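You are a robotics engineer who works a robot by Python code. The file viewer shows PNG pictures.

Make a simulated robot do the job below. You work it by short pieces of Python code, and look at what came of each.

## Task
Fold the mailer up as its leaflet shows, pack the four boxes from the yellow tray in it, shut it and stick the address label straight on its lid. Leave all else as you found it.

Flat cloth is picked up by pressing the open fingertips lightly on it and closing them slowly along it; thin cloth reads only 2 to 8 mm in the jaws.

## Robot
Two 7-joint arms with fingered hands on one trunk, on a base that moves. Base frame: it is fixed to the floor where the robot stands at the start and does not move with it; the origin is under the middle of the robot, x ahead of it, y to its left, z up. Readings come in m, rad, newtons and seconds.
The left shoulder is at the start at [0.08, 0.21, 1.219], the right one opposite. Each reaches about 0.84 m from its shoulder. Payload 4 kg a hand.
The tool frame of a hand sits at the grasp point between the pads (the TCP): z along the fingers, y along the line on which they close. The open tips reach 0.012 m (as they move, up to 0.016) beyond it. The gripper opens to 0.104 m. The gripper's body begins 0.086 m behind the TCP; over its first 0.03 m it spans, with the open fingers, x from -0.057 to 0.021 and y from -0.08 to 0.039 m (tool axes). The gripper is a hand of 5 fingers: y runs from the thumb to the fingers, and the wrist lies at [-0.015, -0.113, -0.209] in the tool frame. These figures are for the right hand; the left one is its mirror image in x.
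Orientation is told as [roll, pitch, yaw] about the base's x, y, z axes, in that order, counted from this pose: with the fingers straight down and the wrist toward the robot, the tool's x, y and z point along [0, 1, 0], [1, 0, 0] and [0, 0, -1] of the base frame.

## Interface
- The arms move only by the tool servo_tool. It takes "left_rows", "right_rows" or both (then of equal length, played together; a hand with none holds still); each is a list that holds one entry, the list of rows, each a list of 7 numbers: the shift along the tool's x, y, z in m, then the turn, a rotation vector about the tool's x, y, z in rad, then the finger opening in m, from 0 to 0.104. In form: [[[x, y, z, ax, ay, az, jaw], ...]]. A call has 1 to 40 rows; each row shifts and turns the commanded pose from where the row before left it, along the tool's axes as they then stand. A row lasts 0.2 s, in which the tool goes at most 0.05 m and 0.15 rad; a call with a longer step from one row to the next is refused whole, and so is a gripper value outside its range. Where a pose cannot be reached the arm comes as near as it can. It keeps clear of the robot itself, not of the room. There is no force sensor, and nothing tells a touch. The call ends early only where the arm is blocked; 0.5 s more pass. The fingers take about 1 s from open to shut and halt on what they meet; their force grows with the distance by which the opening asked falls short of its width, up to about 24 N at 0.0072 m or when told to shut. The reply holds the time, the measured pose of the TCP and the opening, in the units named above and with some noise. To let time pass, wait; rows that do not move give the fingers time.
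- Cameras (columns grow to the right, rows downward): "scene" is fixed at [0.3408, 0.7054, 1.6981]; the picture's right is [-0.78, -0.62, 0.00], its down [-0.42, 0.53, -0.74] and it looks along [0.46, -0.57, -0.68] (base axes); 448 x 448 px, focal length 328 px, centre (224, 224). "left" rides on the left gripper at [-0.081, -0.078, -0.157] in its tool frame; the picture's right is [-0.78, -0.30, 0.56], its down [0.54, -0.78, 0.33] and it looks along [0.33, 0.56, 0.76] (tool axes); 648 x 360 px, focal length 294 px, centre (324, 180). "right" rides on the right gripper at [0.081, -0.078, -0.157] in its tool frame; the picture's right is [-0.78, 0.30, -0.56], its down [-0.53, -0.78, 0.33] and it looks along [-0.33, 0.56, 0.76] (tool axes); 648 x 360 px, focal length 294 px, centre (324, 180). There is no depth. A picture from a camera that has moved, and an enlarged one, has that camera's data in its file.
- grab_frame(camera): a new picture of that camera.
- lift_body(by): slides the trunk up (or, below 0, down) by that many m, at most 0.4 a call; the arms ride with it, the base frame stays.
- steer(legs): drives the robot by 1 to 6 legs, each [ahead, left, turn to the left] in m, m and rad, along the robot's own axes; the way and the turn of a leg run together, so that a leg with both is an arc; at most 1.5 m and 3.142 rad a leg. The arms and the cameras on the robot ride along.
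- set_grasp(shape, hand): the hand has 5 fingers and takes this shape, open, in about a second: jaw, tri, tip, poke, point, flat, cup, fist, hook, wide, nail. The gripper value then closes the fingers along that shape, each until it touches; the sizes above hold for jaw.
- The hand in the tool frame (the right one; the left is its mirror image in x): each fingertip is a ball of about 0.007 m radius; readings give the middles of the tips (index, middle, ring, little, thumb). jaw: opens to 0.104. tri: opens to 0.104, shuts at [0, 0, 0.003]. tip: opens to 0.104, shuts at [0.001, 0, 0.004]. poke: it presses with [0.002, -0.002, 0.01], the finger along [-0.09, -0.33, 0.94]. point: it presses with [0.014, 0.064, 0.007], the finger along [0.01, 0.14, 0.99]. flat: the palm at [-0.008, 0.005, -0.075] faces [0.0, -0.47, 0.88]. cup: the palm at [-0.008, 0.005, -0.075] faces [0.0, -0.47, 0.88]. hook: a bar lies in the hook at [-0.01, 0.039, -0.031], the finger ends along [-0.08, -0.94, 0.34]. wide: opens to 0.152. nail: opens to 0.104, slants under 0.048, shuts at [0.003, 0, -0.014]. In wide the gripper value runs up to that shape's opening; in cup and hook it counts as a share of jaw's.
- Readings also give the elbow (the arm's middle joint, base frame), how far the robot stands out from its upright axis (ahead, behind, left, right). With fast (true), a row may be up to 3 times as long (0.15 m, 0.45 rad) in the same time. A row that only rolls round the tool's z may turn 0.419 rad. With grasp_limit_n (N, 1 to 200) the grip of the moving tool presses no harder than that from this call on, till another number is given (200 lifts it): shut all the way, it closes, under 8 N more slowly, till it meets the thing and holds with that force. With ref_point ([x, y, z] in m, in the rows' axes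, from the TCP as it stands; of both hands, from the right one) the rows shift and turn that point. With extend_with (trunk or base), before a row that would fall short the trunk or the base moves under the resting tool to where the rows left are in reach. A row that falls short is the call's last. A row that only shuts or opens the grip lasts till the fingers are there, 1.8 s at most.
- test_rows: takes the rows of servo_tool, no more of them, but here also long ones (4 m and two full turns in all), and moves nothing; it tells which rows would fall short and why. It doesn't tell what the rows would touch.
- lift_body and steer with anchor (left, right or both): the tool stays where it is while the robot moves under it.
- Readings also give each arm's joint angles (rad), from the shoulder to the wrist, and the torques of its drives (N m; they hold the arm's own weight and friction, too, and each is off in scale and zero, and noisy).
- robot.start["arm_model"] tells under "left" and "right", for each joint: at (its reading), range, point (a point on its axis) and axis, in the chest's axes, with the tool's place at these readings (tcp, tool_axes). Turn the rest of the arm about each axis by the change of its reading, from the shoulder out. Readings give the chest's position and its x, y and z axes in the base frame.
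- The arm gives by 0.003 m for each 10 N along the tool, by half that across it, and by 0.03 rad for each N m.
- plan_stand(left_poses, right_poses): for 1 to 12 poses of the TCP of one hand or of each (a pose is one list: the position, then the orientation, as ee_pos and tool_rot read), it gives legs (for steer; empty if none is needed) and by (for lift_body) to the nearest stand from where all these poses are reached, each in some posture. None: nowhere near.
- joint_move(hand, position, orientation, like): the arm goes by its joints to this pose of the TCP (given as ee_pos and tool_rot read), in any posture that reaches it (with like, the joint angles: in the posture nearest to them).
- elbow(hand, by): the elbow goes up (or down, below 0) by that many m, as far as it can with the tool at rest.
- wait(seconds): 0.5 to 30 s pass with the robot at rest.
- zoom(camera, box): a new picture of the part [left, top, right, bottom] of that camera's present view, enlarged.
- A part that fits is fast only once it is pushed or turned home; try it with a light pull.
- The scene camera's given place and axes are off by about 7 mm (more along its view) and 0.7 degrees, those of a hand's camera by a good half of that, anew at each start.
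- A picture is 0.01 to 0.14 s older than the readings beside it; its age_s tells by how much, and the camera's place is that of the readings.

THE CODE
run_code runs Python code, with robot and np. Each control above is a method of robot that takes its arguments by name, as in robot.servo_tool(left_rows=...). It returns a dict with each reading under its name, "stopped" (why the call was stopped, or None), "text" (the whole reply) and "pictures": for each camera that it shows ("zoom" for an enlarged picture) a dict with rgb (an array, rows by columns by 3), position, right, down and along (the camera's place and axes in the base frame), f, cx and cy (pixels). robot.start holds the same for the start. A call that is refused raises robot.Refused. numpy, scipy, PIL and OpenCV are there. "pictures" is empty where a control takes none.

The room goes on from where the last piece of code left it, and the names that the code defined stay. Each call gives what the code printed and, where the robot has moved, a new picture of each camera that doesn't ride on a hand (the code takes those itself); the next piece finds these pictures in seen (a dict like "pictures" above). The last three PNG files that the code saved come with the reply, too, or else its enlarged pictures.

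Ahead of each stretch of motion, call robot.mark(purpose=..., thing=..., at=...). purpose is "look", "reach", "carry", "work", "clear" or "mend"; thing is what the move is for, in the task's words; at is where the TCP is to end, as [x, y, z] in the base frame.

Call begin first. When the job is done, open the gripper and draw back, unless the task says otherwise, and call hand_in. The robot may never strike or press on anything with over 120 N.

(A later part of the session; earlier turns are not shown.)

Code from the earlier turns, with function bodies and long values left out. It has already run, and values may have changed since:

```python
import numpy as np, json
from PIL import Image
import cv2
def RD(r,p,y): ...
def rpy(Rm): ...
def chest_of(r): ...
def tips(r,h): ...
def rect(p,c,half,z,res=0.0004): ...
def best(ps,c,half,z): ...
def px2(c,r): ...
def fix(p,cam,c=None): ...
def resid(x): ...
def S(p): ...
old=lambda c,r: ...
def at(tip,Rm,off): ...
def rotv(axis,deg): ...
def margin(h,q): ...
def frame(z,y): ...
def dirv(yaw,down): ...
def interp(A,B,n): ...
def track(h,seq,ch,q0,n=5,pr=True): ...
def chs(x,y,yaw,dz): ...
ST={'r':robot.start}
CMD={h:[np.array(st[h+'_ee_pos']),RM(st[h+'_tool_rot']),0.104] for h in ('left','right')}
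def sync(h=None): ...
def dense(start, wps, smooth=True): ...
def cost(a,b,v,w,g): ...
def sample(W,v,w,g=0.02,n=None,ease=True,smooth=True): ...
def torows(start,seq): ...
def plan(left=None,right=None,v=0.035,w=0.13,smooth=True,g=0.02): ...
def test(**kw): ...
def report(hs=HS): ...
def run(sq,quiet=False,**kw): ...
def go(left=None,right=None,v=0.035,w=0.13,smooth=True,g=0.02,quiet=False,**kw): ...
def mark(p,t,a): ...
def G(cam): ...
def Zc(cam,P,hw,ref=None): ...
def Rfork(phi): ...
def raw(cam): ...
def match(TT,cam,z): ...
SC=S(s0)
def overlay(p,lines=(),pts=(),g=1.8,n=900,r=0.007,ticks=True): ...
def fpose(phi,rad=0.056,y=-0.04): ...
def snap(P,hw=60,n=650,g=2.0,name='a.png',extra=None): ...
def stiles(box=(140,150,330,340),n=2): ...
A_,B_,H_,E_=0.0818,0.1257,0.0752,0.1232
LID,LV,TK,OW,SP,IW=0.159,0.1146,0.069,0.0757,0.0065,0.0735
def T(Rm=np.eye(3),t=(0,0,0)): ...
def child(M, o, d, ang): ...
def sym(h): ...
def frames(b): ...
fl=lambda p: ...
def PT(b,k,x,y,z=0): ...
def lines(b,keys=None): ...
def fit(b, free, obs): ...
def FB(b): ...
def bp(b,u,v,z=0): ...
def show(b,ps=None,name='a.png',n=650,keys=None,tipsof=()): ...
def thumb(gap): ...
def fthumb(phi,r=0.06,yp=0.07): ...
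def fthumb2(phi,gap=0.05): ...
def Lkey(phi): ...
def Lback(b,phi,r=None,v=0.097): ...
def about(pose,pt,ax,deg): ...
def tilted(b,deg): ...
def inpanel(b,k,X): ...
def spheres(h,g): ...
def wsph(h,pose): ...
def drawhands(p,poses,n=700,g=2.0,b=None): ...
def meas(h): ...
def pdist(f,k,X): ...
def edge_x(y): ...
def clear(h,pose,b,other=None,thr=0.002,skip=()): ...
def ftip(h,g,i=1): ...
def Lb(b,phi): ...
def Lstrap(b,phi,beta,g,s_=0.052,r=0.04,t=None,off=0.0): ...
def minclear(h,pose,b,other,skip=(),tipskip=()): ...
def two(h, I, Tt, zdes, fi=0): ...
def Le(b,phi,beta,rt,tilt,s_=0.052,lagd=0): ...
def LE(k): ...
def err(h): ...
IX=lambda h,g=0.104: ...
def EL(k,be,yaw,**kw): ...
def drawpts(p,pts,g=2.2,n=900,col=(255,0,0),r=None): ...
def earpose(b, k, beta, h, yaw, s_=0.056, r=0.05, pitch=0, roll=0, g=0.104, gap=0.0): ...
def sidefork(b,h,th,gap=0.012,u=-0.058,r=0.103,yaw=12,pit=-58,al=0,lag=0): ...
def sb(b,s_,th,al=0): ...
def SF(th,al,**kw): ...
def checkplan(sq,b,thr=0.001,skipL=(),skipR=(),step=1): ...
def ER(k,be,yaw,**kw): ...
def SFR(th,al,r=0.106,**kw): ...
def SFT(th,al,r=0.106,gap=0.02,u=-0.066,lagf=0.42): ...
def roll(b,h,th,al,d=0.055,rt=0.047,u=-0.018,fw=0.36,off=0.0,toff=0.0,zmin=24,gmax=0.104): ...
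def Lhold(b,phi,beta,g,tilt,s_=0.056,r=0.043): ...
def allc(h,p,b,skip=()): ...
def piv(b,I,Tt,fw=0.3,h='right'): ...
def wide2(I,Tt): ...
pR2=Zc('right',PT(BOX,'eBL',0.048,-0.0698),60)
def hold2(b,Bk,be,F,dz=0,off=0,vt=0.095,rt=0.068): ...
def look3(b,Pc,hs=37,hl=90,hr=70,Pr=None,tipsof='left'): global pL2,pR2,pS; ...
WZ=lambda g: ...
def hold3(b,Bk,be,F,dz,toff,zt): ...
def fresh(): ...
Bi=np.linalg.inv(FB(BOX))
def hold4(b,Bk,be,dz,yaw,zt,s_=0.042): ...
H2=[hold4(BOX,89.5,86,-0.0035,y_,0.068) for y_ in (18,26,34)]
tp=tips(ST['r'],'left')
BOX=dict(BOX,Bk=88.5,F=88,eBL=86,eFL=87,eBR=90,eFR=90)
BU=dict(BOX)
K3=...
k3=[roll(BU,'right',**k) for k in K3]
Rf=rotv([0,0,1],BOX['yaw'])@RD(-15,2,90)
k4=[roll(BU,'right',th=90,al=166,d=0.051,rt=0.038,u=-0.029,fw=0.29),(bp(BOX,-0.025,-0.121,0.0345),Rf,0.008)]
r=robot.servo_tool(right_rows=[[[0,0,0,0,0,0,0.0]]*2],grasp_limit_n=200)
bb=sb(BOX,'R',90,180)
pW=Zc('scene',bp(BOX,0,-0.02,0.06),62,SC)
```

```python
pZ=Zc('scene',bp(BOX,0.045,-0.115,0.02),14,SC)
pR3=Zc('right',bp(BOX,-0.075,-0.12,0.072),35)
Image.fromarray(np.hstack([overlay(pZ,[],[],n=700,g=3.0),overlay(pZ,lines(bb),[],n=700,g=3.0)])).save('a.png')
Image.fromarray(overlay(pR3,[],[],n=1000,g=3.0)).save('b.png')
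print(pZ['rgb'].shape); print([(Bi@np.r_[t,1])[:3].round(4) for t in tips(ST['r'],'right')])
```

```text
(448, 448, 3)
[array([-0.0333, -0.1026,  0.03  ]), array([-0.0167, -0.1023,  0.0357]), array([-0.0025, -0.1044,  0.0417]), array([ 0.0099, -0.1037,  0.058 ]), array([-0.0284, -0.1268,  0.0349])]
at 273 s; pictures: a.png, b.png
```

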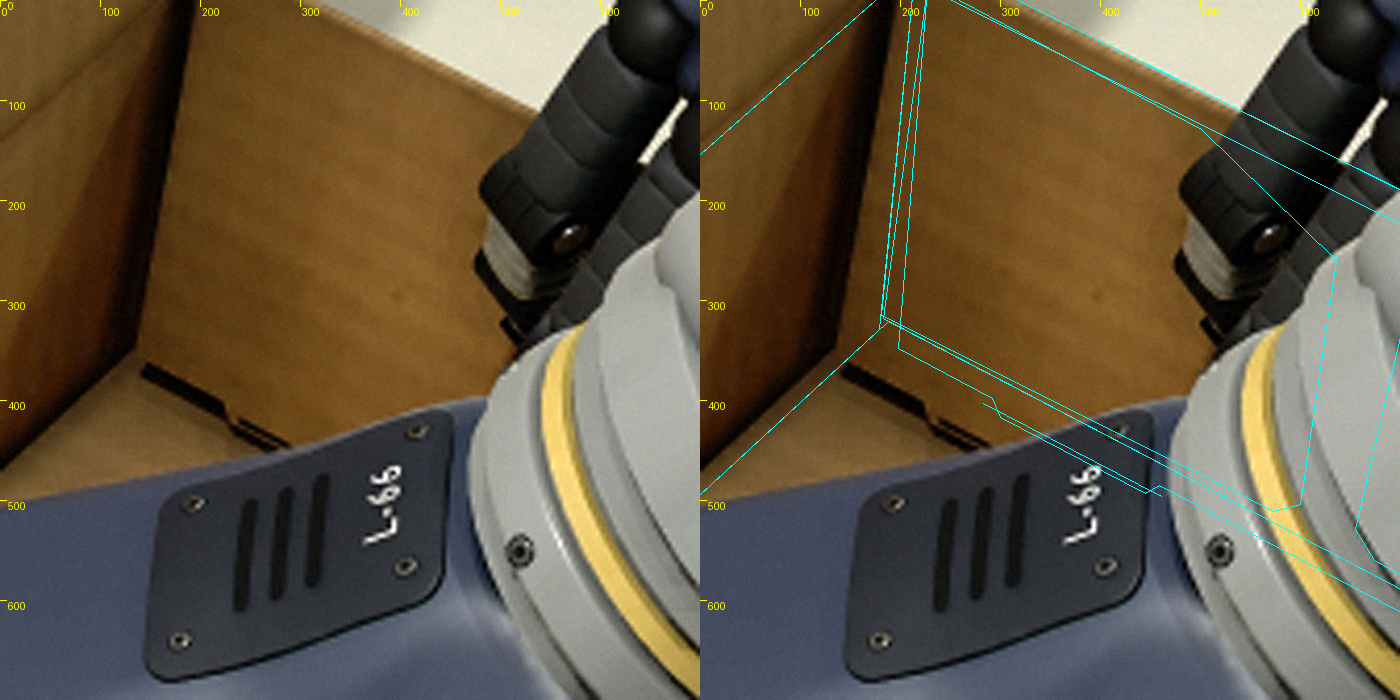

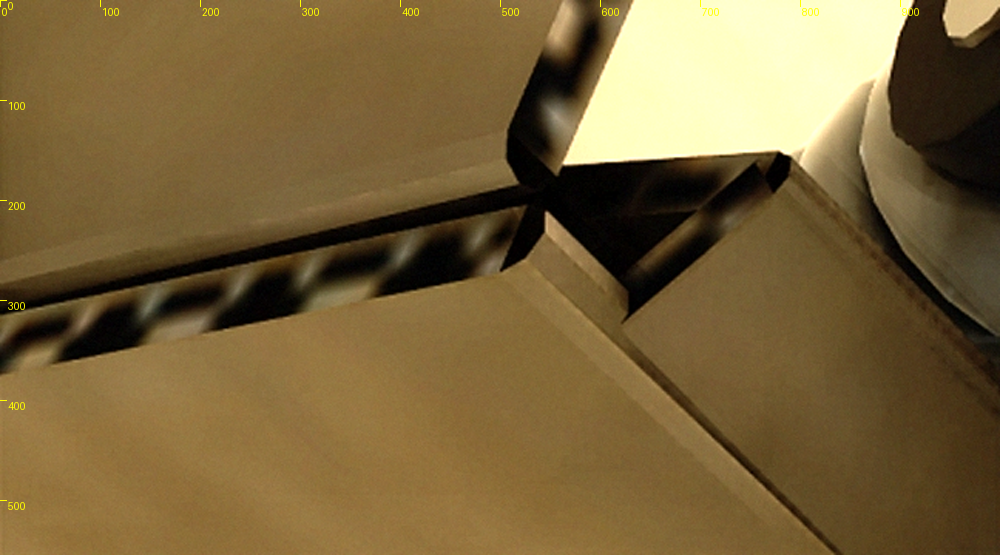

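```python
pR4=Zc('right',bp(BOX,-0.07,-0.11,0.05),90)
o2=[(pR3,1000,532,160,'F',H_,E_),(pR3,1000,525,235,'oR',OW,-0.0827),(pR3,1000,627,295,'sR',0,-0.079),(pR3,1000,778,168,'iR',0,-0.079),(pR2,720,88,280,'base',-A_,-B_)]
b2=fit(dict(bb,sR=70,iR=104),['x','y','z','F','oR','sR'],o2)
obs=[(pW,1000,147,580,'Bk',H_,E_),(pW,1000,285,903,'iL',IW,0.0758),(pW,1000,458,890,'base',-A_,B_),(pW,1000,475,774,'F',H_,-E_),(pW,1000,148,693,'base',A_,B_),(pW,1000,152,264,'lid',LID,LV),(pW,1000,481,284,'iR',0,0.079),(pZ,700,147,362,'iR',IW,0.0758),(pZ,700,228,402,'iR',IW,0.058)]
b1=fit(dict(bb,sR=b2['sR'],iR=174-b2['sR'],oR=b2['oR']),['x','y','yaw','Bk','F','iR','oL'],obs)
Image.fromarray(np.hstack([overlay(pZ,lines(b1),[],n=700,g=3.0),cv2.resize(overlay(pR3,lines(dict(b2,iR=b1['iR'])),[],n=1000,g=3.0),(1260,700))])).save('a.png')
print([(np.linalg.inv(FB(b1))@np.r_[t,1])[:3].round(4) for t in tips(ST['r'],'right')])
```

```text
{'x': 0.7318, 'y': -0.0346, 'z': 0.8014, 'F': 88.4841, 'oR': 90.4228, 'sR': 40.9096} res mm [0.1 0.6 0.4 0.1 0.1]
{'x': 0.7289, 'y': -0.0376, 'yaw': -1.2067, 'Bk': 88.2708, 'F': 89.3835, 'iR': 127.953, 'oL': 40.1785} res mm [2.7 0.8 1.6 1.5 1.9 1.3 0.3 1.1 1.6]
[array([-0.0356, -0.1039,  0.03  ]), array([-0.019 , -0.1036,  0.0357]), array([-0.0049, -0.1058,  0.0417]), array([ 0.0075, -0.1051,  0.058 ]), array([-0.0308, -0.1281,  0.0349])]
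at 273 s; pictures: a.png
```

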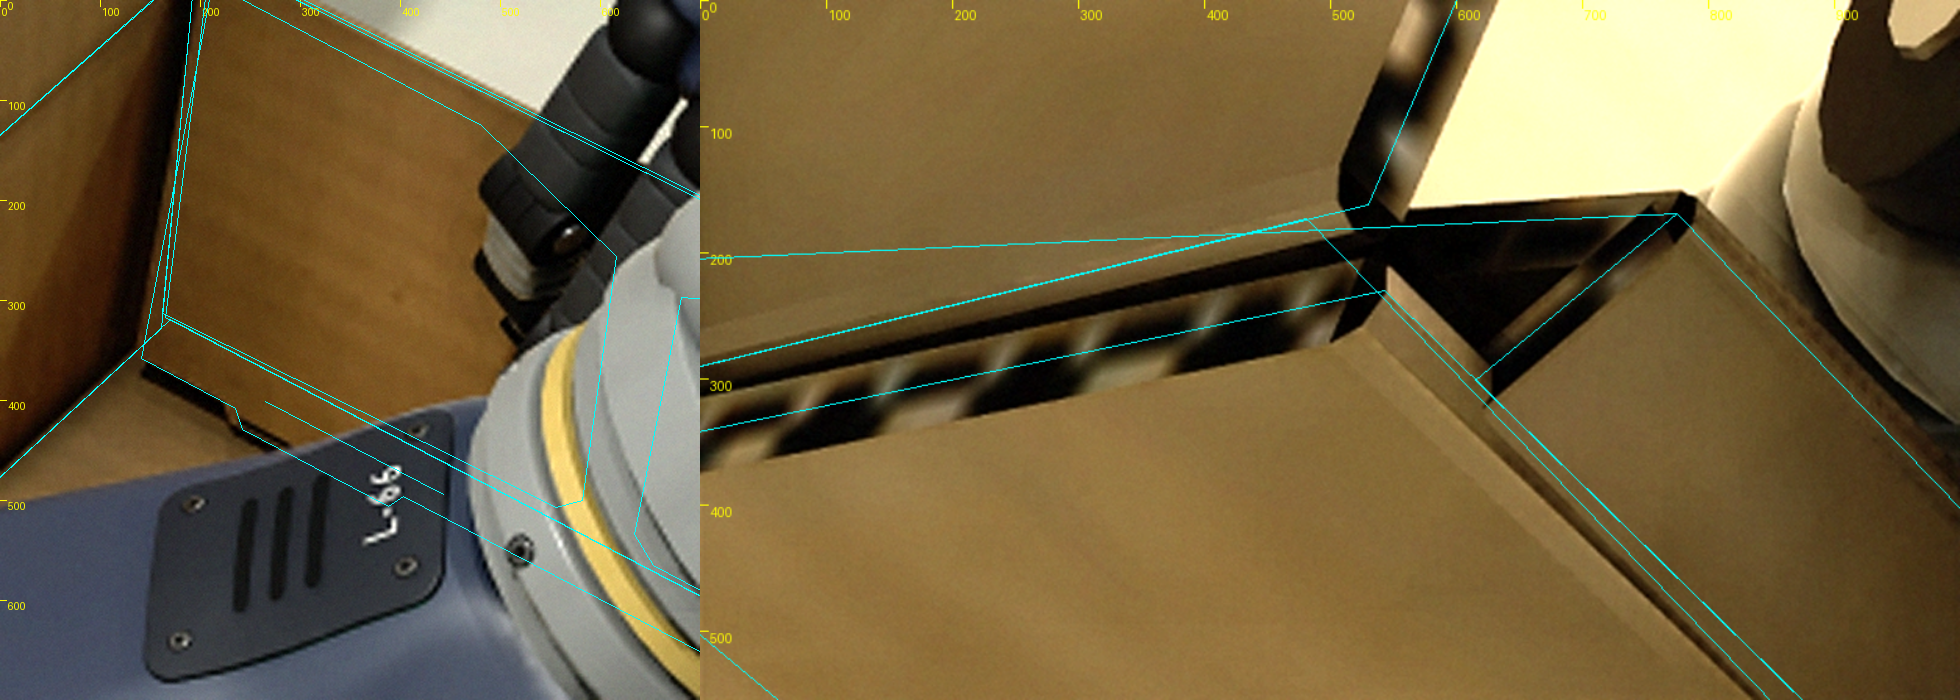

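```python
BOX=dict(BOX,x=b1['x'],y=b1['y']+0.001,yaw=b1['yaw']); Bi=np.linalg.inv(FB(BOX)); B3=FB(BOX)[:3,:3]
Tt=tips(ST['r'],'right')[4]
Pn,Rn=about(CMD['right'],Tt,B3[:,0],-9)
print(np.degrees(rpy(Rn)),Pn-CMD['right'][0])
Pn=Pn+np.array([0,0.001,-0.008])
print(clear('right',(Pn,Rn,0.012),bb,(meas('left')[0],meas('left')[1],0.104),thr=0.005,skip=('iR','oR','eFR','eBR')))
assert np.degrees(rpy(Rn))[1]>5
mark('work','right inner wall of the mailer',Pn)
go(right=[(Pn,Rn,0.0)],v=0.003,w=0.04); report(['left']); print(ST['r']['right_fingertips'])
def lookR():
    global pZ,pR3
    pZ=Zc('scene',bp(BOX,0.045,-0.115,0.03),14,SC); pR3=Zc('right',bp(BOX,-0.075,-0.12,0.072),35)
    Image.fromarray(np.hstack([overlay(pZ,[],[],n=700,g=3.0),cv2.resize(overlay(pR3,[],[],n=1000,g=3.0),(1000,555)).repeat(1,0)[:555].tolist() and np.vstack([overlay(pR3,[],[],n=1000,g=3.0)[:555],np.zeros((145,1000,3),np.uint8)])])).save('a.png')
lookR()
```

```text
[-15.0232  11.      88.6451] [-0.     -0.0001 -0.0009]

right P [ 0.6976 -0.1562  0.8326] err mm [-1.3  2.2  6. ] rot err deg [ 0.3 -0.3  0.2] gap 0.0144 q [ 0.61  0.49 -0.93  1.59  0.74 -1.48 -1.23] tq [-0.1  4.  -0.2  1.6  0.   0.3 -0. ]
left P [0.7037 0.0377 0.8598] err mm [0.2 1.  1.6] rot err deg [ 0.  -0.1 -0. ] gap 0.1521 q [-0.34  0.31 -0.25  1.68 -0.54 -1.61  0.96] tq [ 1.1  6.1 -0.4  4.4 -0.6  0.2 -0. ]
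[[0.0051, 0.0116, 0.003], [-0.0113, 0.011, 0.0013], [-0.027, 0.0101, -0.0004], [-0.0429, 0.0135, -0.0119], [-0.0002, -0.0079, 0.0009]]
at 275 s; pictures: scene, a.png
```

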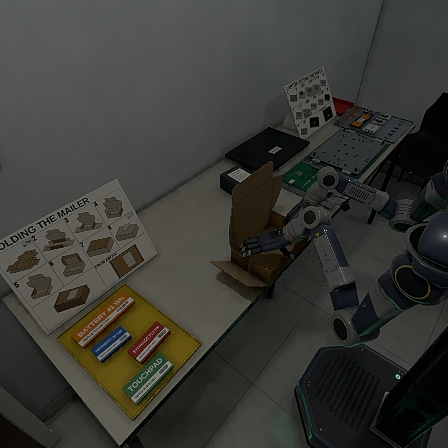

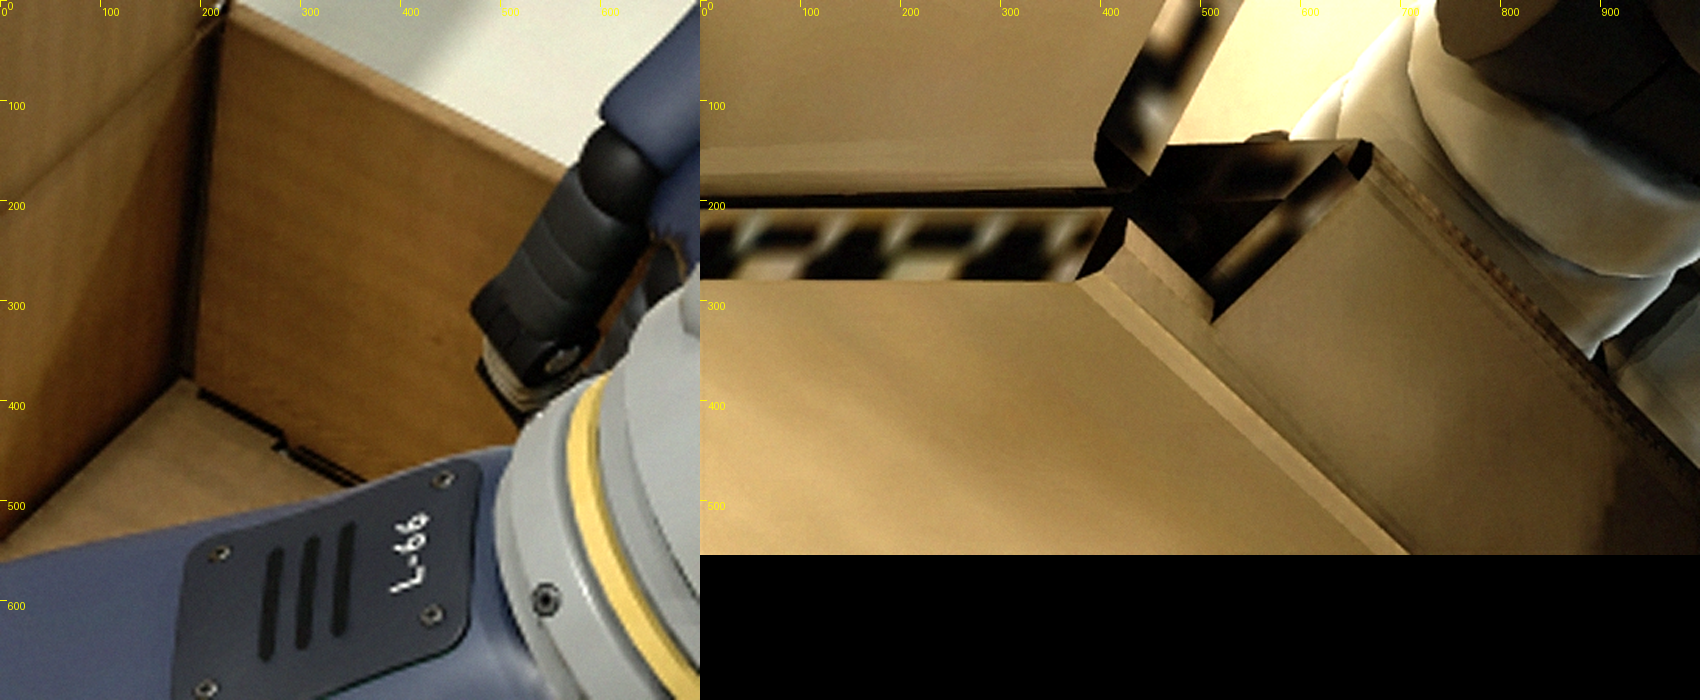

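```python
Tt=tips(ST['r'],'right')[4]
Pn,Rn=about(CMD['right'],Tt,B3[:,0],-5); Pn=Pn+np.array([0,0.001,-0.007])
mark('work','right inner wall of the mailer',Pn)
go(right=[(Pn,Rn,0.0)],v=0.003,w=0.04); report(['left']); print(ST['r']['right_fingertips'])
def lookR():
    global pZ,pR3
    pZ=Zc('scene',bp(BOX,0.045,-0.115,0.03),14,SC); pR3=Zc('right',bp(BOX,-0.075,-0.12,0.072),35)
    Image.fromarray(np.hstack([overlay(pZ,[],[],n=700,g=3.0),np.vstack([overlay(pR3,[],[],n=1000,g=3.0)[:555],np.zeros((145,1000,3),np.uint8)])])).save('a.png')
lookR()
print([(Bi@np.r_[t,1])[:3].round(4) for t in tips(ST['r'],'right')])
```

```text
right P [ 0.6965 -0.156   0.8299] err mm [-2.4  2.  10.8] rot err deg [ 0.4 -0.6  0. ] gap 0.0141 q [ 0.56  0.52 -0.96  1.58  0.67 -1.49 -1.18] tq [ 0.   1.5 -1.2 -0.4 -0.1 -0.2 -0.1]
left P [0.7036 0.0363 0.8605] err mm [ 0.1 -0.4  2.3] rot err deg [ 0.  -0.1 -0. ] gap 0.1522 q [-0.34  0.3  -0.25  1.68 -0.54 -1.61  0.96] tq [ 1.4  7.  -0.4  4.6 -0.6  0.2 -0.1]
[[0.0056, 0.0099, 0.0019], [-0.0113, 0.0102, 0.0008], [-0.0274, 0.0083, -0.0008], [-0.0427, 0.0132, -0.0115], [-0.0008, -0.0083, 0.0006]]
[array([-0.0347, -0.1114,  0.023 ]), array([-0.0187, -0.1097,  0.0284]), array([-0.0036, -0.11  ,  0.0345]), array([ 0.0083, -0.1015,  0.0471]), array([-0.029 , -0.1282,  0.0308])]
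at 276 s; pictures: scene, a.png
```

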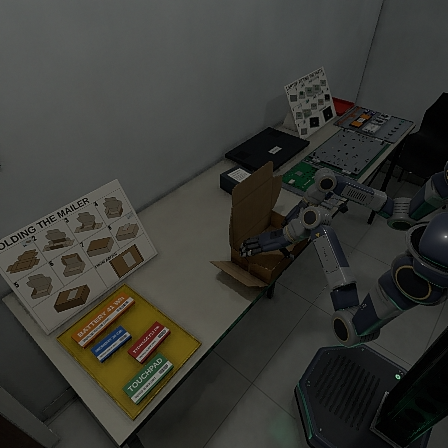

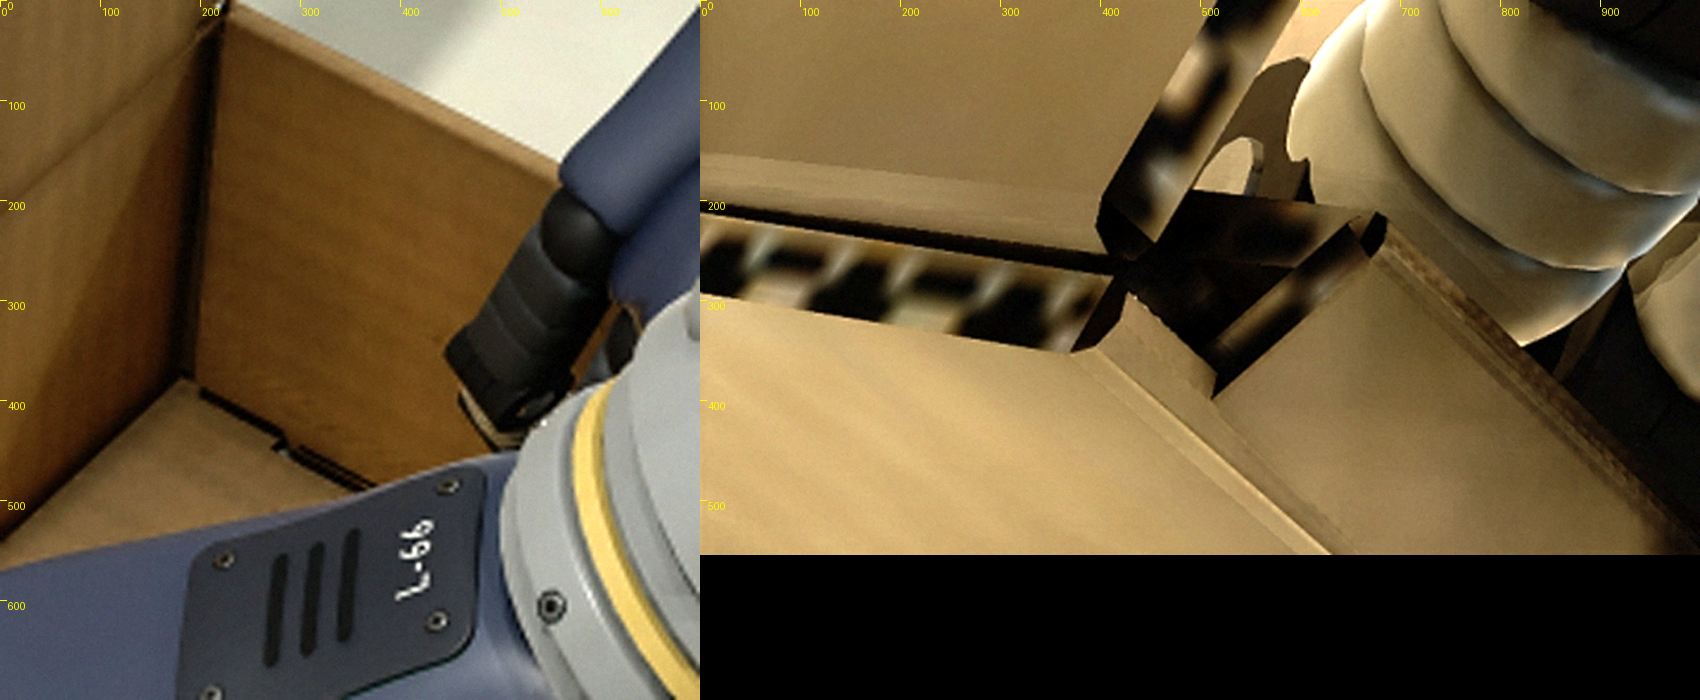

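```python
pR4=Zc('right',bp(BOX,-0.07,-0.11,0.04),90)
o2=[(pR3,1000,428,228,'F',H_,E_),(pR3,1000,402,315,'oR',OW,-0.0827),(pR3,1000,515,372,'sR',0,-0.079),(pR3,1000,675,228,'iR',0,-0.079)]
b2=fit(dict(b2,sR=60,iR=120),['x','y','z','F','sR'],o2)
pZ2=Zc('scene',bp(BOX,0.058,-0.119,0.003),6,SC)
b3=dict(BOX,y=b1['y'],oR=90,sR=b2['sR'],iR=180-b2['sR'])
Image.fromarray(np.hstack([overlay(pZ2,[],[],n=700,g=3.0),overlay(pZ2,lines(b3),[],n=700,g=3.0)])).save('a.png')
Image.fromarray(np.vstack([overlay(pR3,lines(dict(b2,iR=180-b2['sR'])),[],n=1000,g=3.0),overlay(pR4,[],[],n=1000,g=3.0)])).save('b.png')
```

```text
{'x': 0.7271, 'y': -0.0377, 'z': 0.807, 'F': 88.8512, 'sR': 57.7554} res mm [0.1 0.4 0.5 0.1]
at 276 s; pictures: a.png, b.png
```

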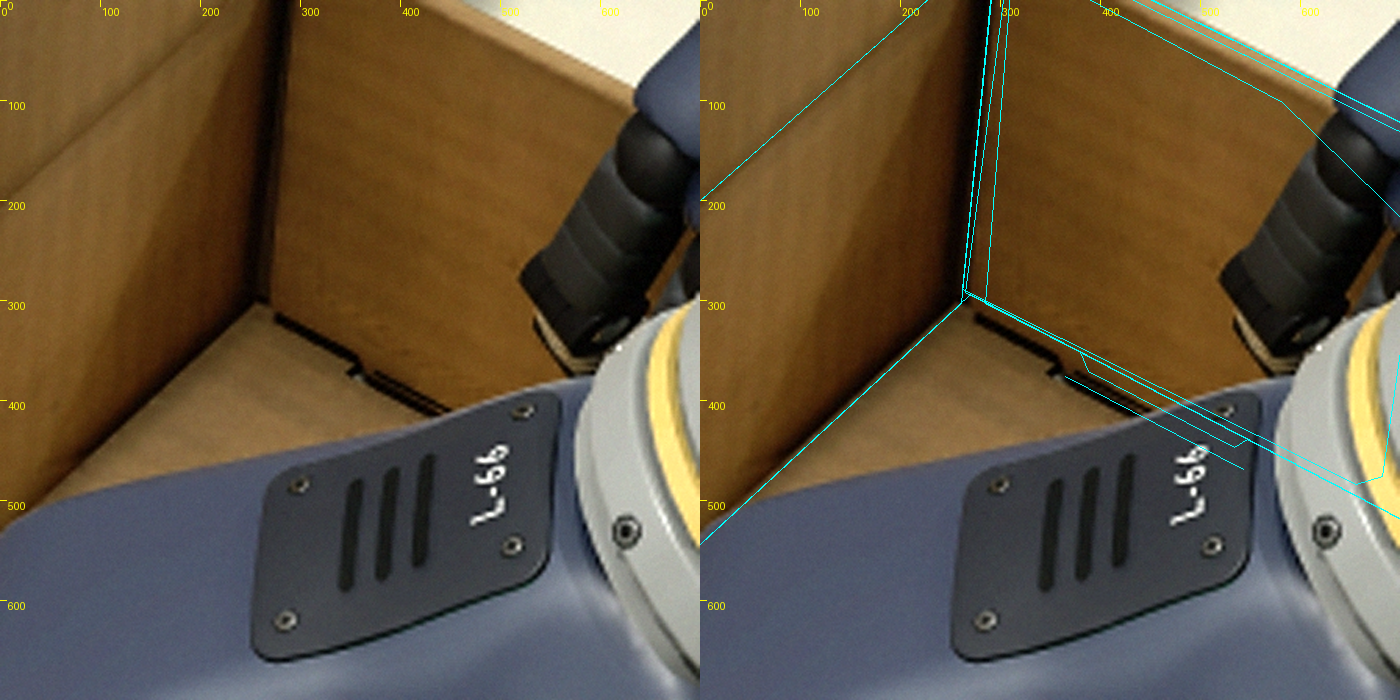

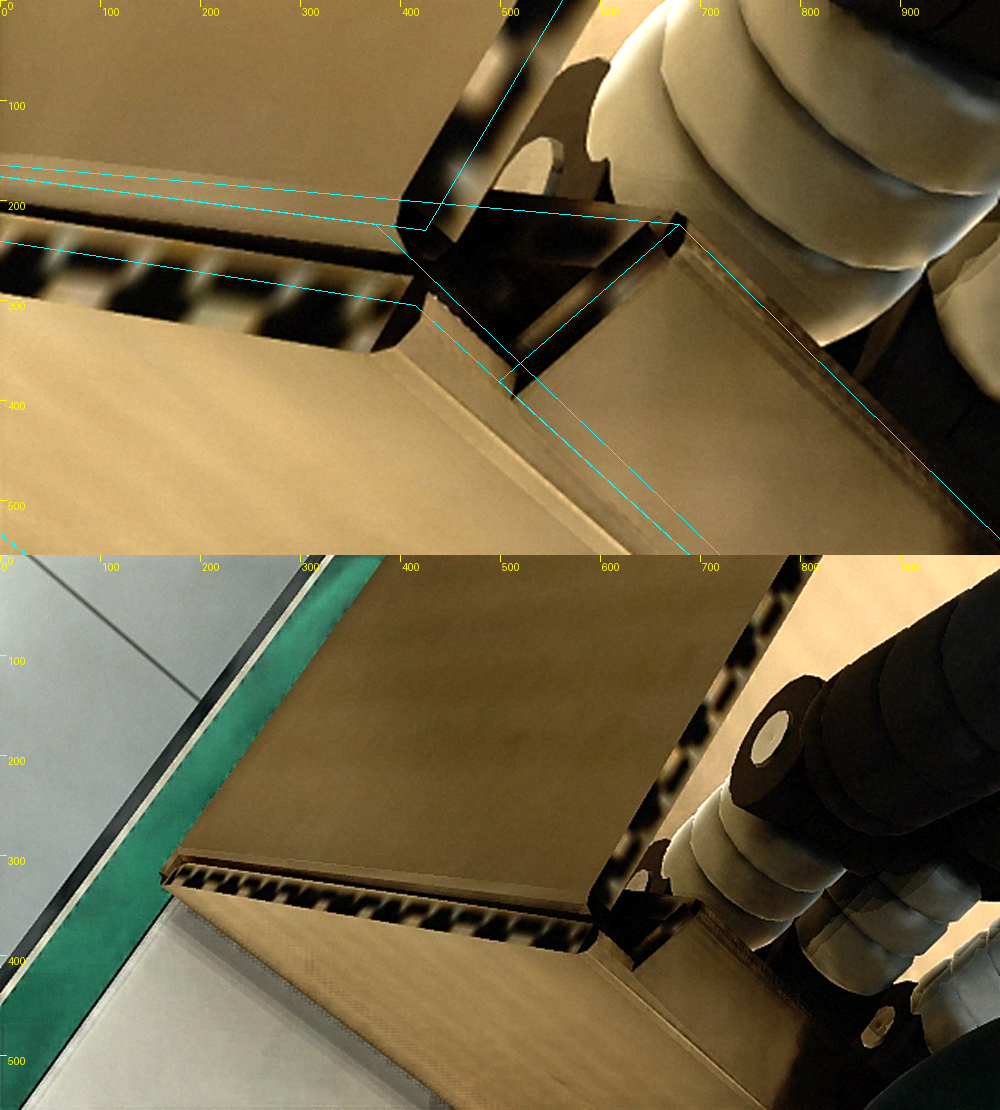

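```python
Pn=CMD['right'][0]+np.array([-0.001,0.001,0.011])
mark('work','right inner wall of the mailer',Pn)
go(right=[(CMD['right'][0]+np.array([0,0,0.005]),CMD['right'][1],0.016),(Pn,CMD['right'][1],0.026)],v=0.004,w=0.04,g=0.008); 
r=robot.wait(seconds=0.5); ST['r']=r; report(); print(ST['r']['right_fingertips'])
lookR()
print([(Bi@np.r_[t,1])[:3].round(4) for t in tips(ST['r'],'right')])
pR4=Zc('right',bp(BOX,-0.05,-0.11,0.04),120); Image.fromarray(overlay(pR4,[],[],n=1000,g=2.5)).save('b.png')
```

```text
right P [ 0.6966 -0.1548  0.8303] err mm [-1.3  2.2  0.2] rot err deg [0.1 0.1 0.1] gap 0.0266 q [ 0.55  0.52 -0.96  1.59  0.67 -1.51 -1.17] tq [ 0.6  9.   1.7  3.2  0.1  0.7 -0. ]
left P [0.703  0.0366 0.8609] err mm [-0.5 -0.1  2.7] rot err deg [ 0.2 -0.3 -0.1] gap 0.1521 q [-0.34  0.3  -0.26  1.69 -0.54 -1.62  0.97] tq [ 1.5  6.8  0.   4.1 -0.5  0.2 -0.2]
right P [ 0.6967 -0.1544  0.8299] err mm [-1.2  2.6 -0.2] rot err deg [0.1 0.1 0.1] gap 0.0276 q [ 0.55  0.52 -0.96  1.59  0.67 -1.51 -1.17] tq [1.1 8.4 1.6 4.  0.  0.5 0. ]
[[0.0055, 0.0219, 0.0037], [-0.0113, 0.0206, 0.0042], [-0.0273, 0.0205, -0.0001], [-0.0432, 0.0209, -0.012], [0.0001, -0.0201, 0.0032]]
[array([-0.034 , -0.0988,  0.0181]), array([-0.0177, -0.099 ,  0.0221]), array([-0.0033, -0.0968,  0.0301]), array([ 0.009 , -0.0922,  0.045 ]), array([-0.029 , -0.1387,  0.0314])]
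at 278 s; pictures: scene, a.png, b.png
```

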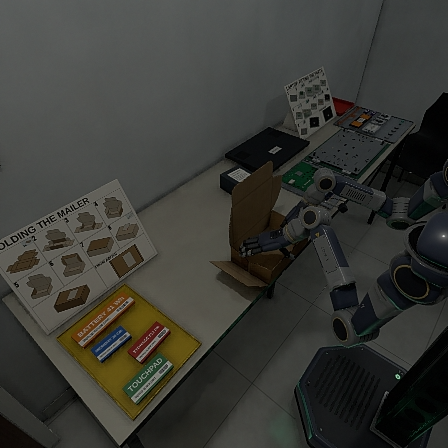

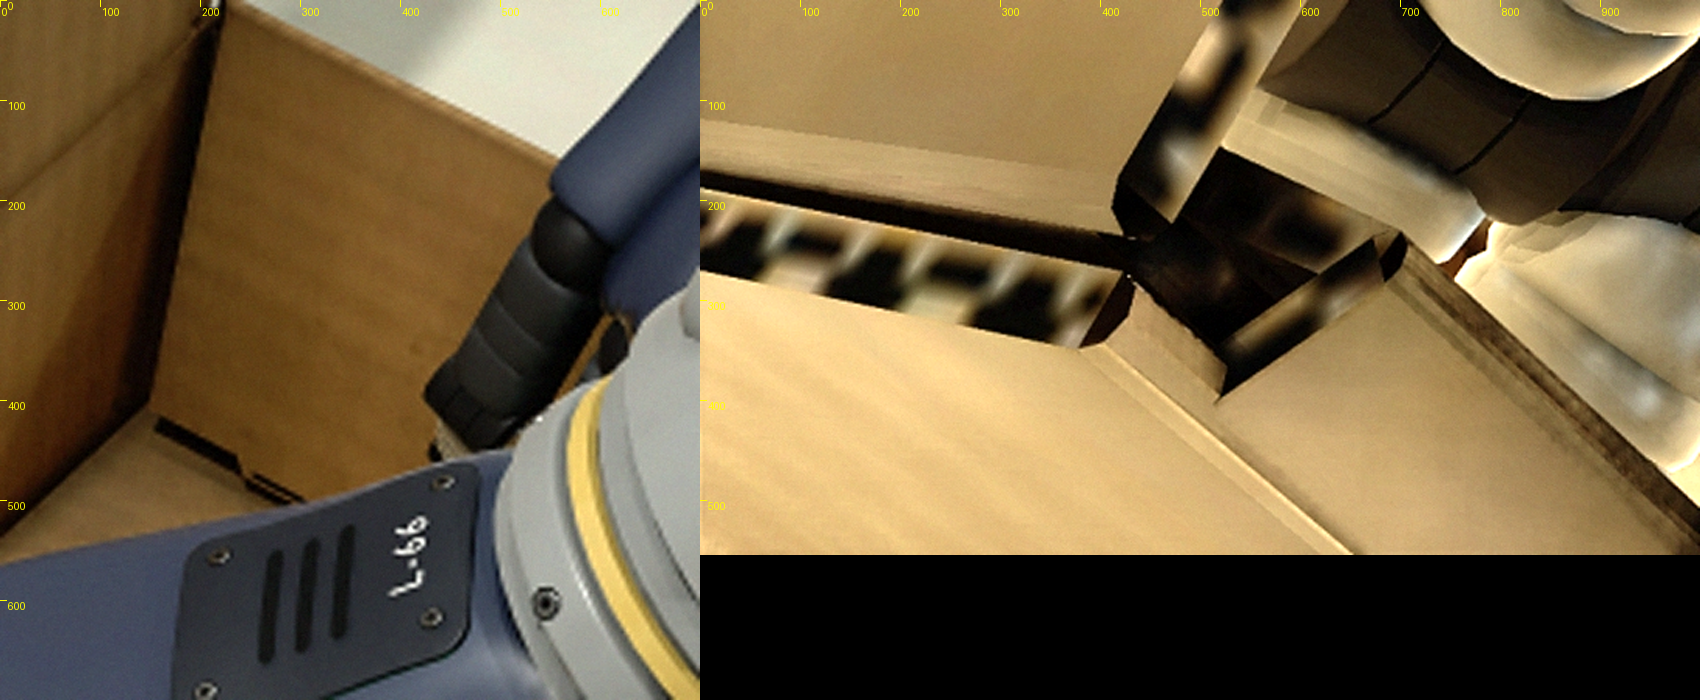

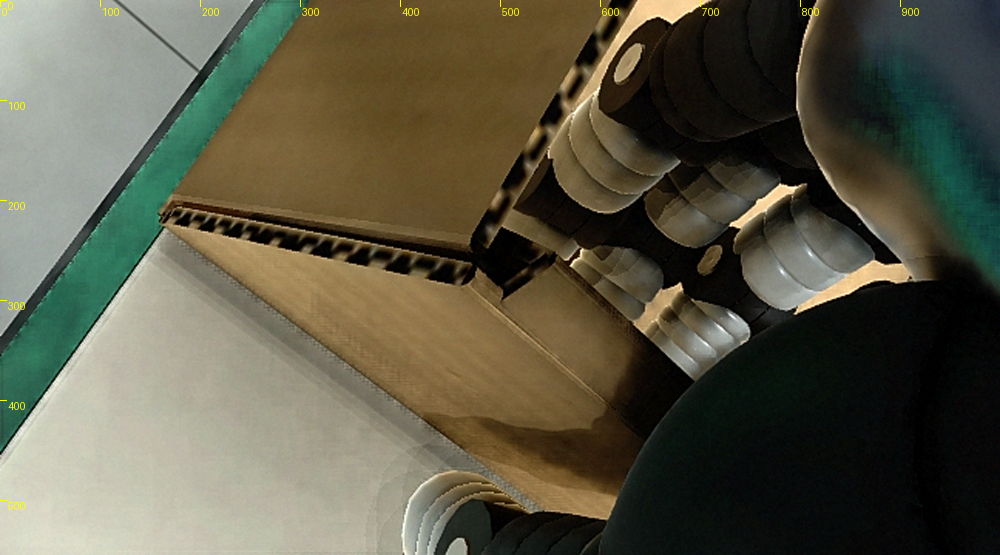

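```python
Ra=rotv([0,0,1],BOX['yaw'])@RD(-33,0,90)
ixo=np.array([0.0055,0.0210,0.0037])
Pa=at(bp(BOX,-0.010,-0.1015,0.024),Ra,ixo)
bq=dict(BOX,oR=90,sR=56,iR=114)
print(Pa,clear('right',(Pa,Ra,0.026),bq,(meas('left')[0],meas('left')[1],0.104),thr=0.012))
print(clear('right',(Pa+np.array([0,0,-0.011]),Ra,0.009),dict(bq,sR=90,iR=90),(meas('left')[0],meas('left')[1],0.104),thr=0.008))
test(right=[(Pa,Ra,0.026)])
Lp=(CMD['left'][0]+np.array([0,0,-0.002]),CMD['left'][1],0.152)
mark('work','right inner wall of the mailer',Pa)
go(left=[Lp],right=[(Pa,Ra,0.026)],v=0.008,w=0.08)
print([(Bi@np.r_[t,1])[:3].round(4) for t in tips(ST['r'],'right')])
pW=Zc('scene',bp(BOX,0,-0.02,0.06),62,SC); pR4=Zc('right',bp(BOX,-0.05,-0.11,0.05),120)
Image.fromarray(np.hstack([overlay(pW,lines(bq),[],n=800,g=2.4),np.vstack([overlay(pR4,lines(bq),[],n=900,g=2.5)[:500],np.zeros((300,900,3),np.uint8)])])).save('a.png')
```

```text
[ 0.7189 -0.1589  0.8311] oR:ttip 10, sR:palm1 8, iR:itip -0
table:itip 7, base:itip 5, eFR:ttip 4, eBR:rtip 4, oR:ttip 1, sR:palm1 0, iR:rtip -0
6 rows; every row is in reach
right fingertips at the last pose, as now bent (base frame): [[0.715, -0.136, 0.825], [0.729, -0.136, 0.834], [0.74, -0.138, 0.846], [0.747, -0.136, 0.865], [0.719, -0.178, 0.829]]
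left P [0.7044 0.0369 0.8601] err mm [0.9 0.2 3.9] rot err deg [ 0.1 -0.5  0.1] gap 0.152 q [-0.34  0.3  -0.26  1.68 -0.54 -1.61  0.97] tq [ 1.8  5.3  0.1  3.2 -0.4 -0.  -0.2]
right P [ 0.7181 -0.1558  0.8331] err mm [-0.8  3.1  2. ] rot err deg [0.  0.1 0.1] gap 0.0253 q [ 0.81  0.25 -0.91  1.67  0.8  -1.22 -1.65] tq [0.8 6.2 0.8 4.6 0.2 1.  0. ]
[array([-0.0104, -0.0981,  0.0239]), array([ 0.0035, -0.0988,  0.0347]), array([ 0.0146, -0.0989,  0.047 ]), array([ 0.0214, -0.0984,  0.0657]), array([-0.0066, -0.1395,  0.0294])]
at 280 s; pictures: scene, a.png
```

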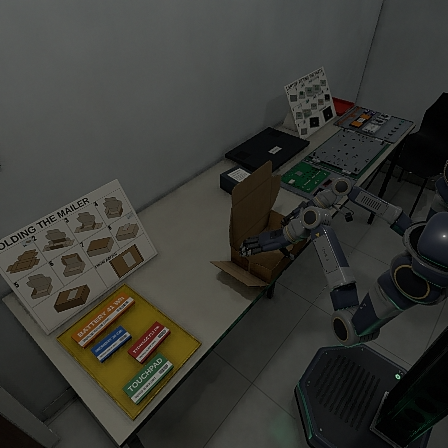

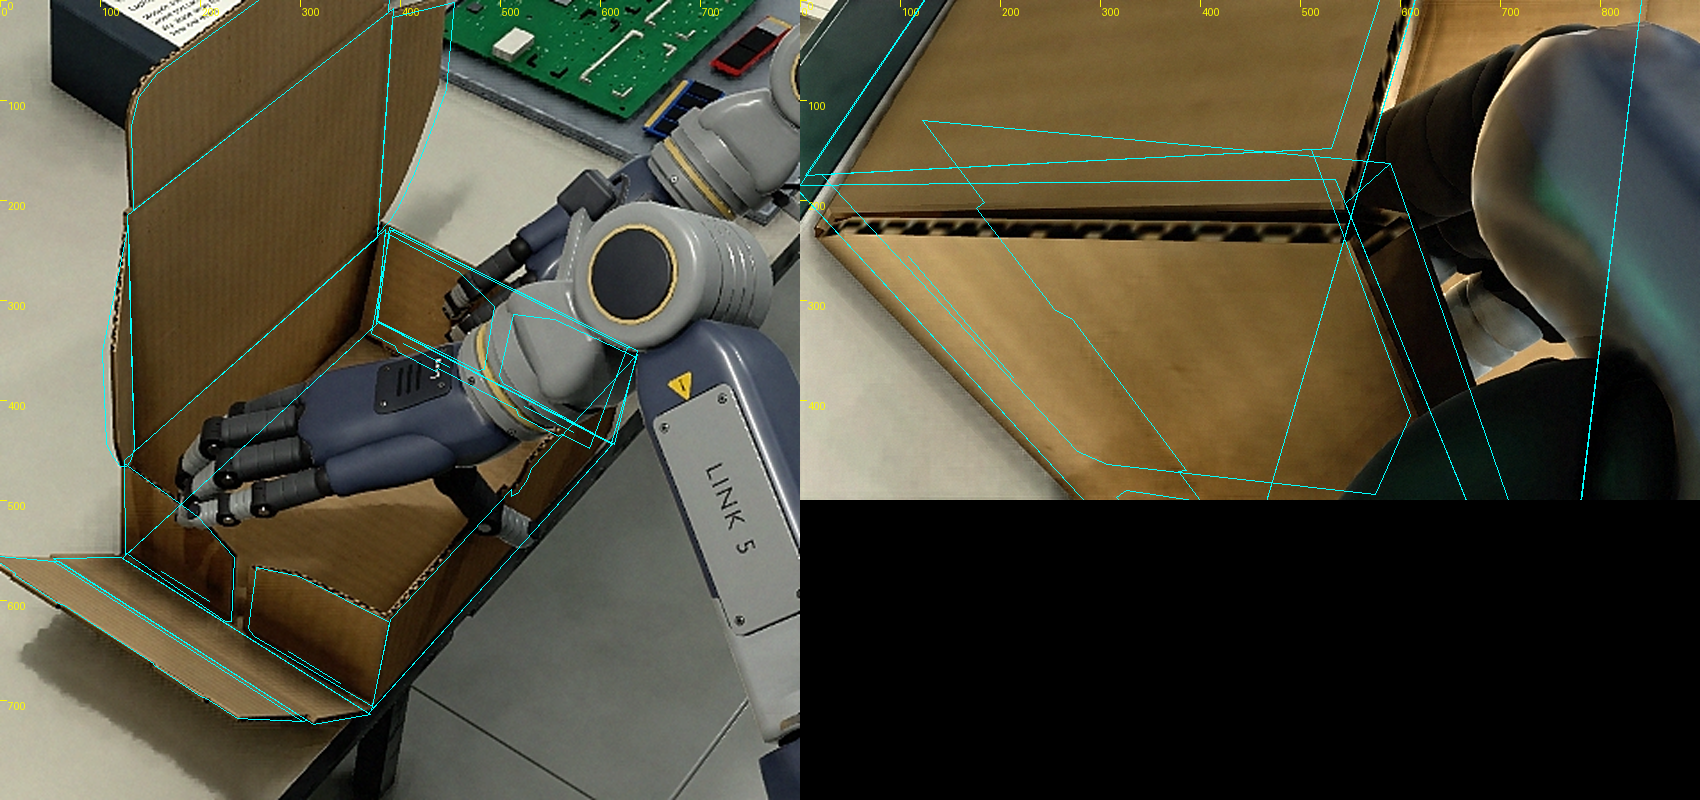

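```python
Pb=Pa+np.array([0,-0.004,-0.003])
mark('work','right inner wall of the mailer',Pb+np.array([0,0,-0.012]))
go(right=[(Pb,Ra,0.0)],v=0.002,w=0.08,g=0.01,grasp_limit_n=8); print(ST['r']['right_fingertips'])
Pc=Pb+np.array([0,0,-0.011])
go(right=[(Pc,Ra,0.0)],v=0.003,w=0.08); print(ST['r']['right_fingertips']); report(['left'])
print([(Bi@np.r_[t,1])[:3].round(4) for t in tips(ST['r'],'right')])
def lookR():
    global pZ,pR3
    pZ=Zc('scene',bp(BOX,0.045,-0.115,0.03),14,SC); pR3=Zc('right',bp(BOX,-0.07,-0.124,0.072),55)
    Image.fromarray(np.hstack([overlay(pZ,[],[],n=700,g=3.0),np.vstack([overlay(pR3,[],[],n=1000,g=3.0)[:555],np.zeros((145,1000,3),np.uint8)])])).save('a.png')
lookR()
```

```text
right P [ 0.7166 -0.1608  0.8294] err mm [-2.3  2.1  1.3] rot err deg [-0.1 -0.1  0.3] gap 0.0162 q [ 0.82  0.24 -0.91  1.66  0.8  -1.23 -1.67] tq [ 2.3  6.2  1.5  3.7 -0.1  0.6  0.1]
[[0.0058, 0.0139, 0.0043], [-0.0111, 0.0147, 0.0032], [-0.028, 0.0131, -0.0005], [-0.0442, 0.0127, -0.0118], [-0.0001, -0.0089, 0.0012]]
right P [ 0.7181 -0.1593  0.8225] err mm [-0.8  3.6  5.4] rot err deg [ 0.  -0.4  0.3] gap 0.0127 q [ 0.82  0.23 -0.91  1.65  0.8  -1.21 -1.7 ] tq [ 2.6  4.1  1.1  2.  -0.5 -0.1  0.1]
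[[0.0057, 0.0123, 0.0043], [-0.0114, 0.0129, 0.0029], [-0.0277, 0.013, 0.0003], [-0.0429, 0.0125, -0.0126], [0.0, -0.0078, 0.0008]]
left P [0.7043 0.0373 0.8601] err mm [0.8 0.6 3.9] rot err deg [ 0.1 -0.4  0. ] gap 0.1521 q [-0.34  0.3  -0.26  1.68 -0.54 -1.61  0.97] tq [ 1.7  5.5  0.1  3.2 -0.3 -0.2 -0.2]
[array([-0.0106, -0.1106,  0.0148]), array([ 0.0029, -0.11  ,  0.0254]), array([ 0.015 , -0.1098,  0.0365]), array([ 0.0206, -0.1103,  0.0556]), array([-0.0077, -0.1307,  0.0208])]
at 283 s; pictures: scene, a.png
```

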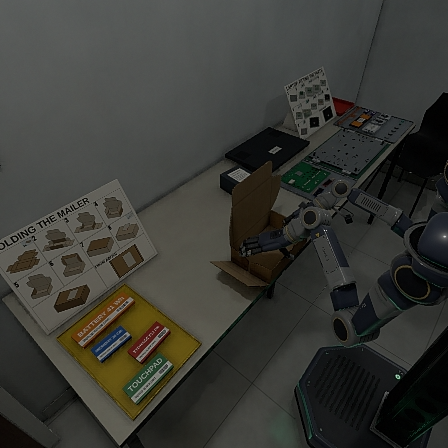

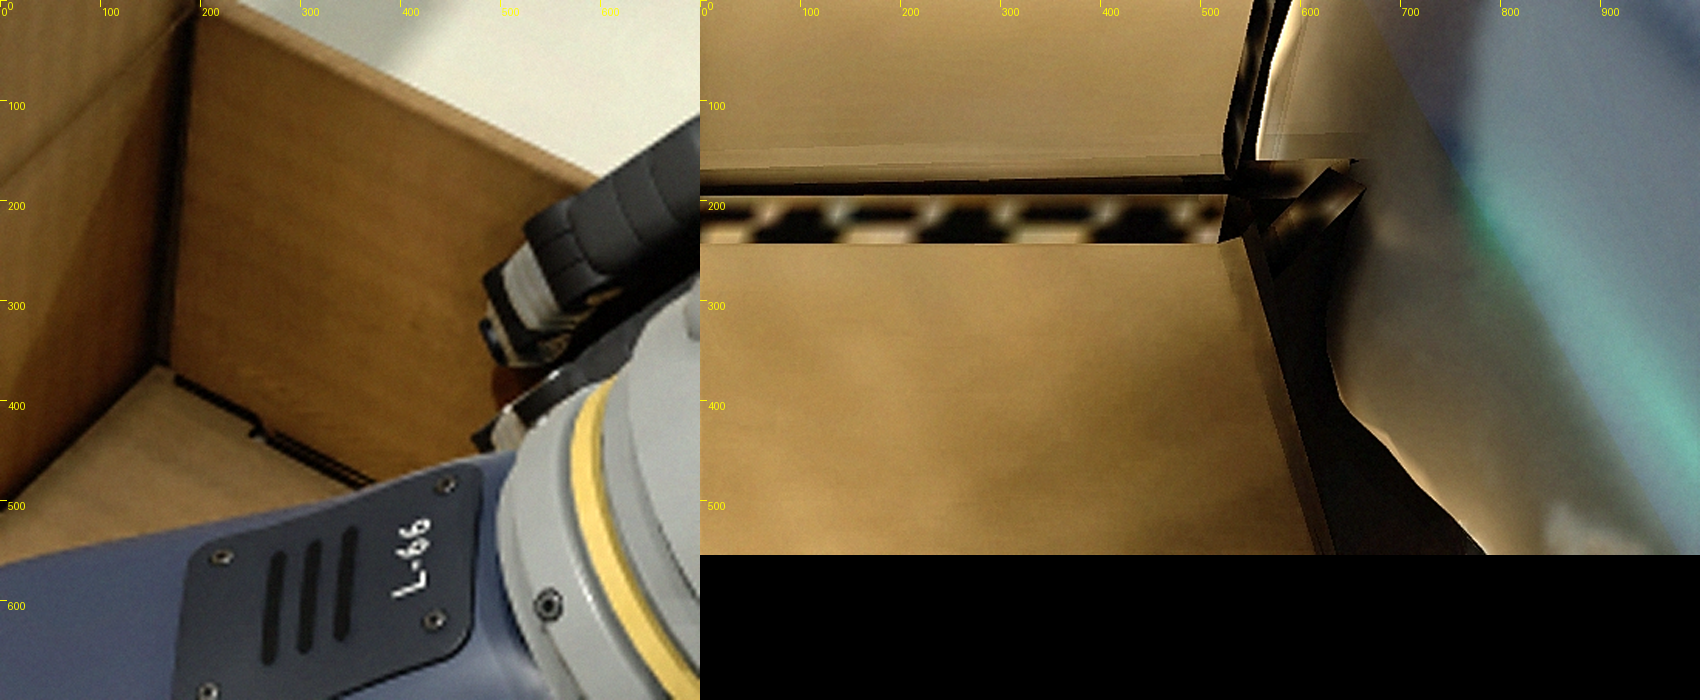

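```python
Pd=Pc+np.array([0,0,-0.007])
mark('work','right inner wall of the mailer',Pd)
go(right=[(Pd,Ra,0.0)],v=0.0025,w=0.08,grasp_limit_n=14); print(ST['r']['right_fingertips']); report(['left'])
print([(Bi@np.r_[t,1])[:3].round(4) for t in tips(ST['r'],'right')])
lookR()
```

```text
right P [ 0.7161 -0.1598  0.8184] err mm [-2.8  3.1  8.3] rot err deg [-0.1 -0.7  0.4] gap 0.0116 q [ 0.82  0.22 -0.9   1.63  0.81 -1.19 -1.71] tq [ 1.8  3.   0.3 -0.5 -1.  -0.8  0.2]
[[0.0057, 0.0109, 0.0046], [-0.0109, 0.0128, 0.0031], [-0.0281, 0.0118, -0.0006], [-0.0441, 0.0106, -0.012], [-0.001, -0.0076, 0.0011]]
left P [0.7032 0.0373 0.8605] err mm [-0.3  0.6  4.3] rot err deg [ 0.3 -0.5 -0.2] gap 0.1516 q [-0.34  0.3  -0.26  1.68 -0.54 -1.61  0.97] tq [ 1.4  4.8 -0.2  3.7 -0.3 -0.2 -0.1]
[array([-0.0124, -0.1126,  0.0104]), array([ 0.0005, -0.1106,  0.0209]), array([ 0.0128, -0.1115,  0.0335]), array([ 0.0198, -0.1126,  0.0519]), array([-0.0087, -0.131 ,  0.017 ])]
at 285 s; pictures: scene, a.png
```

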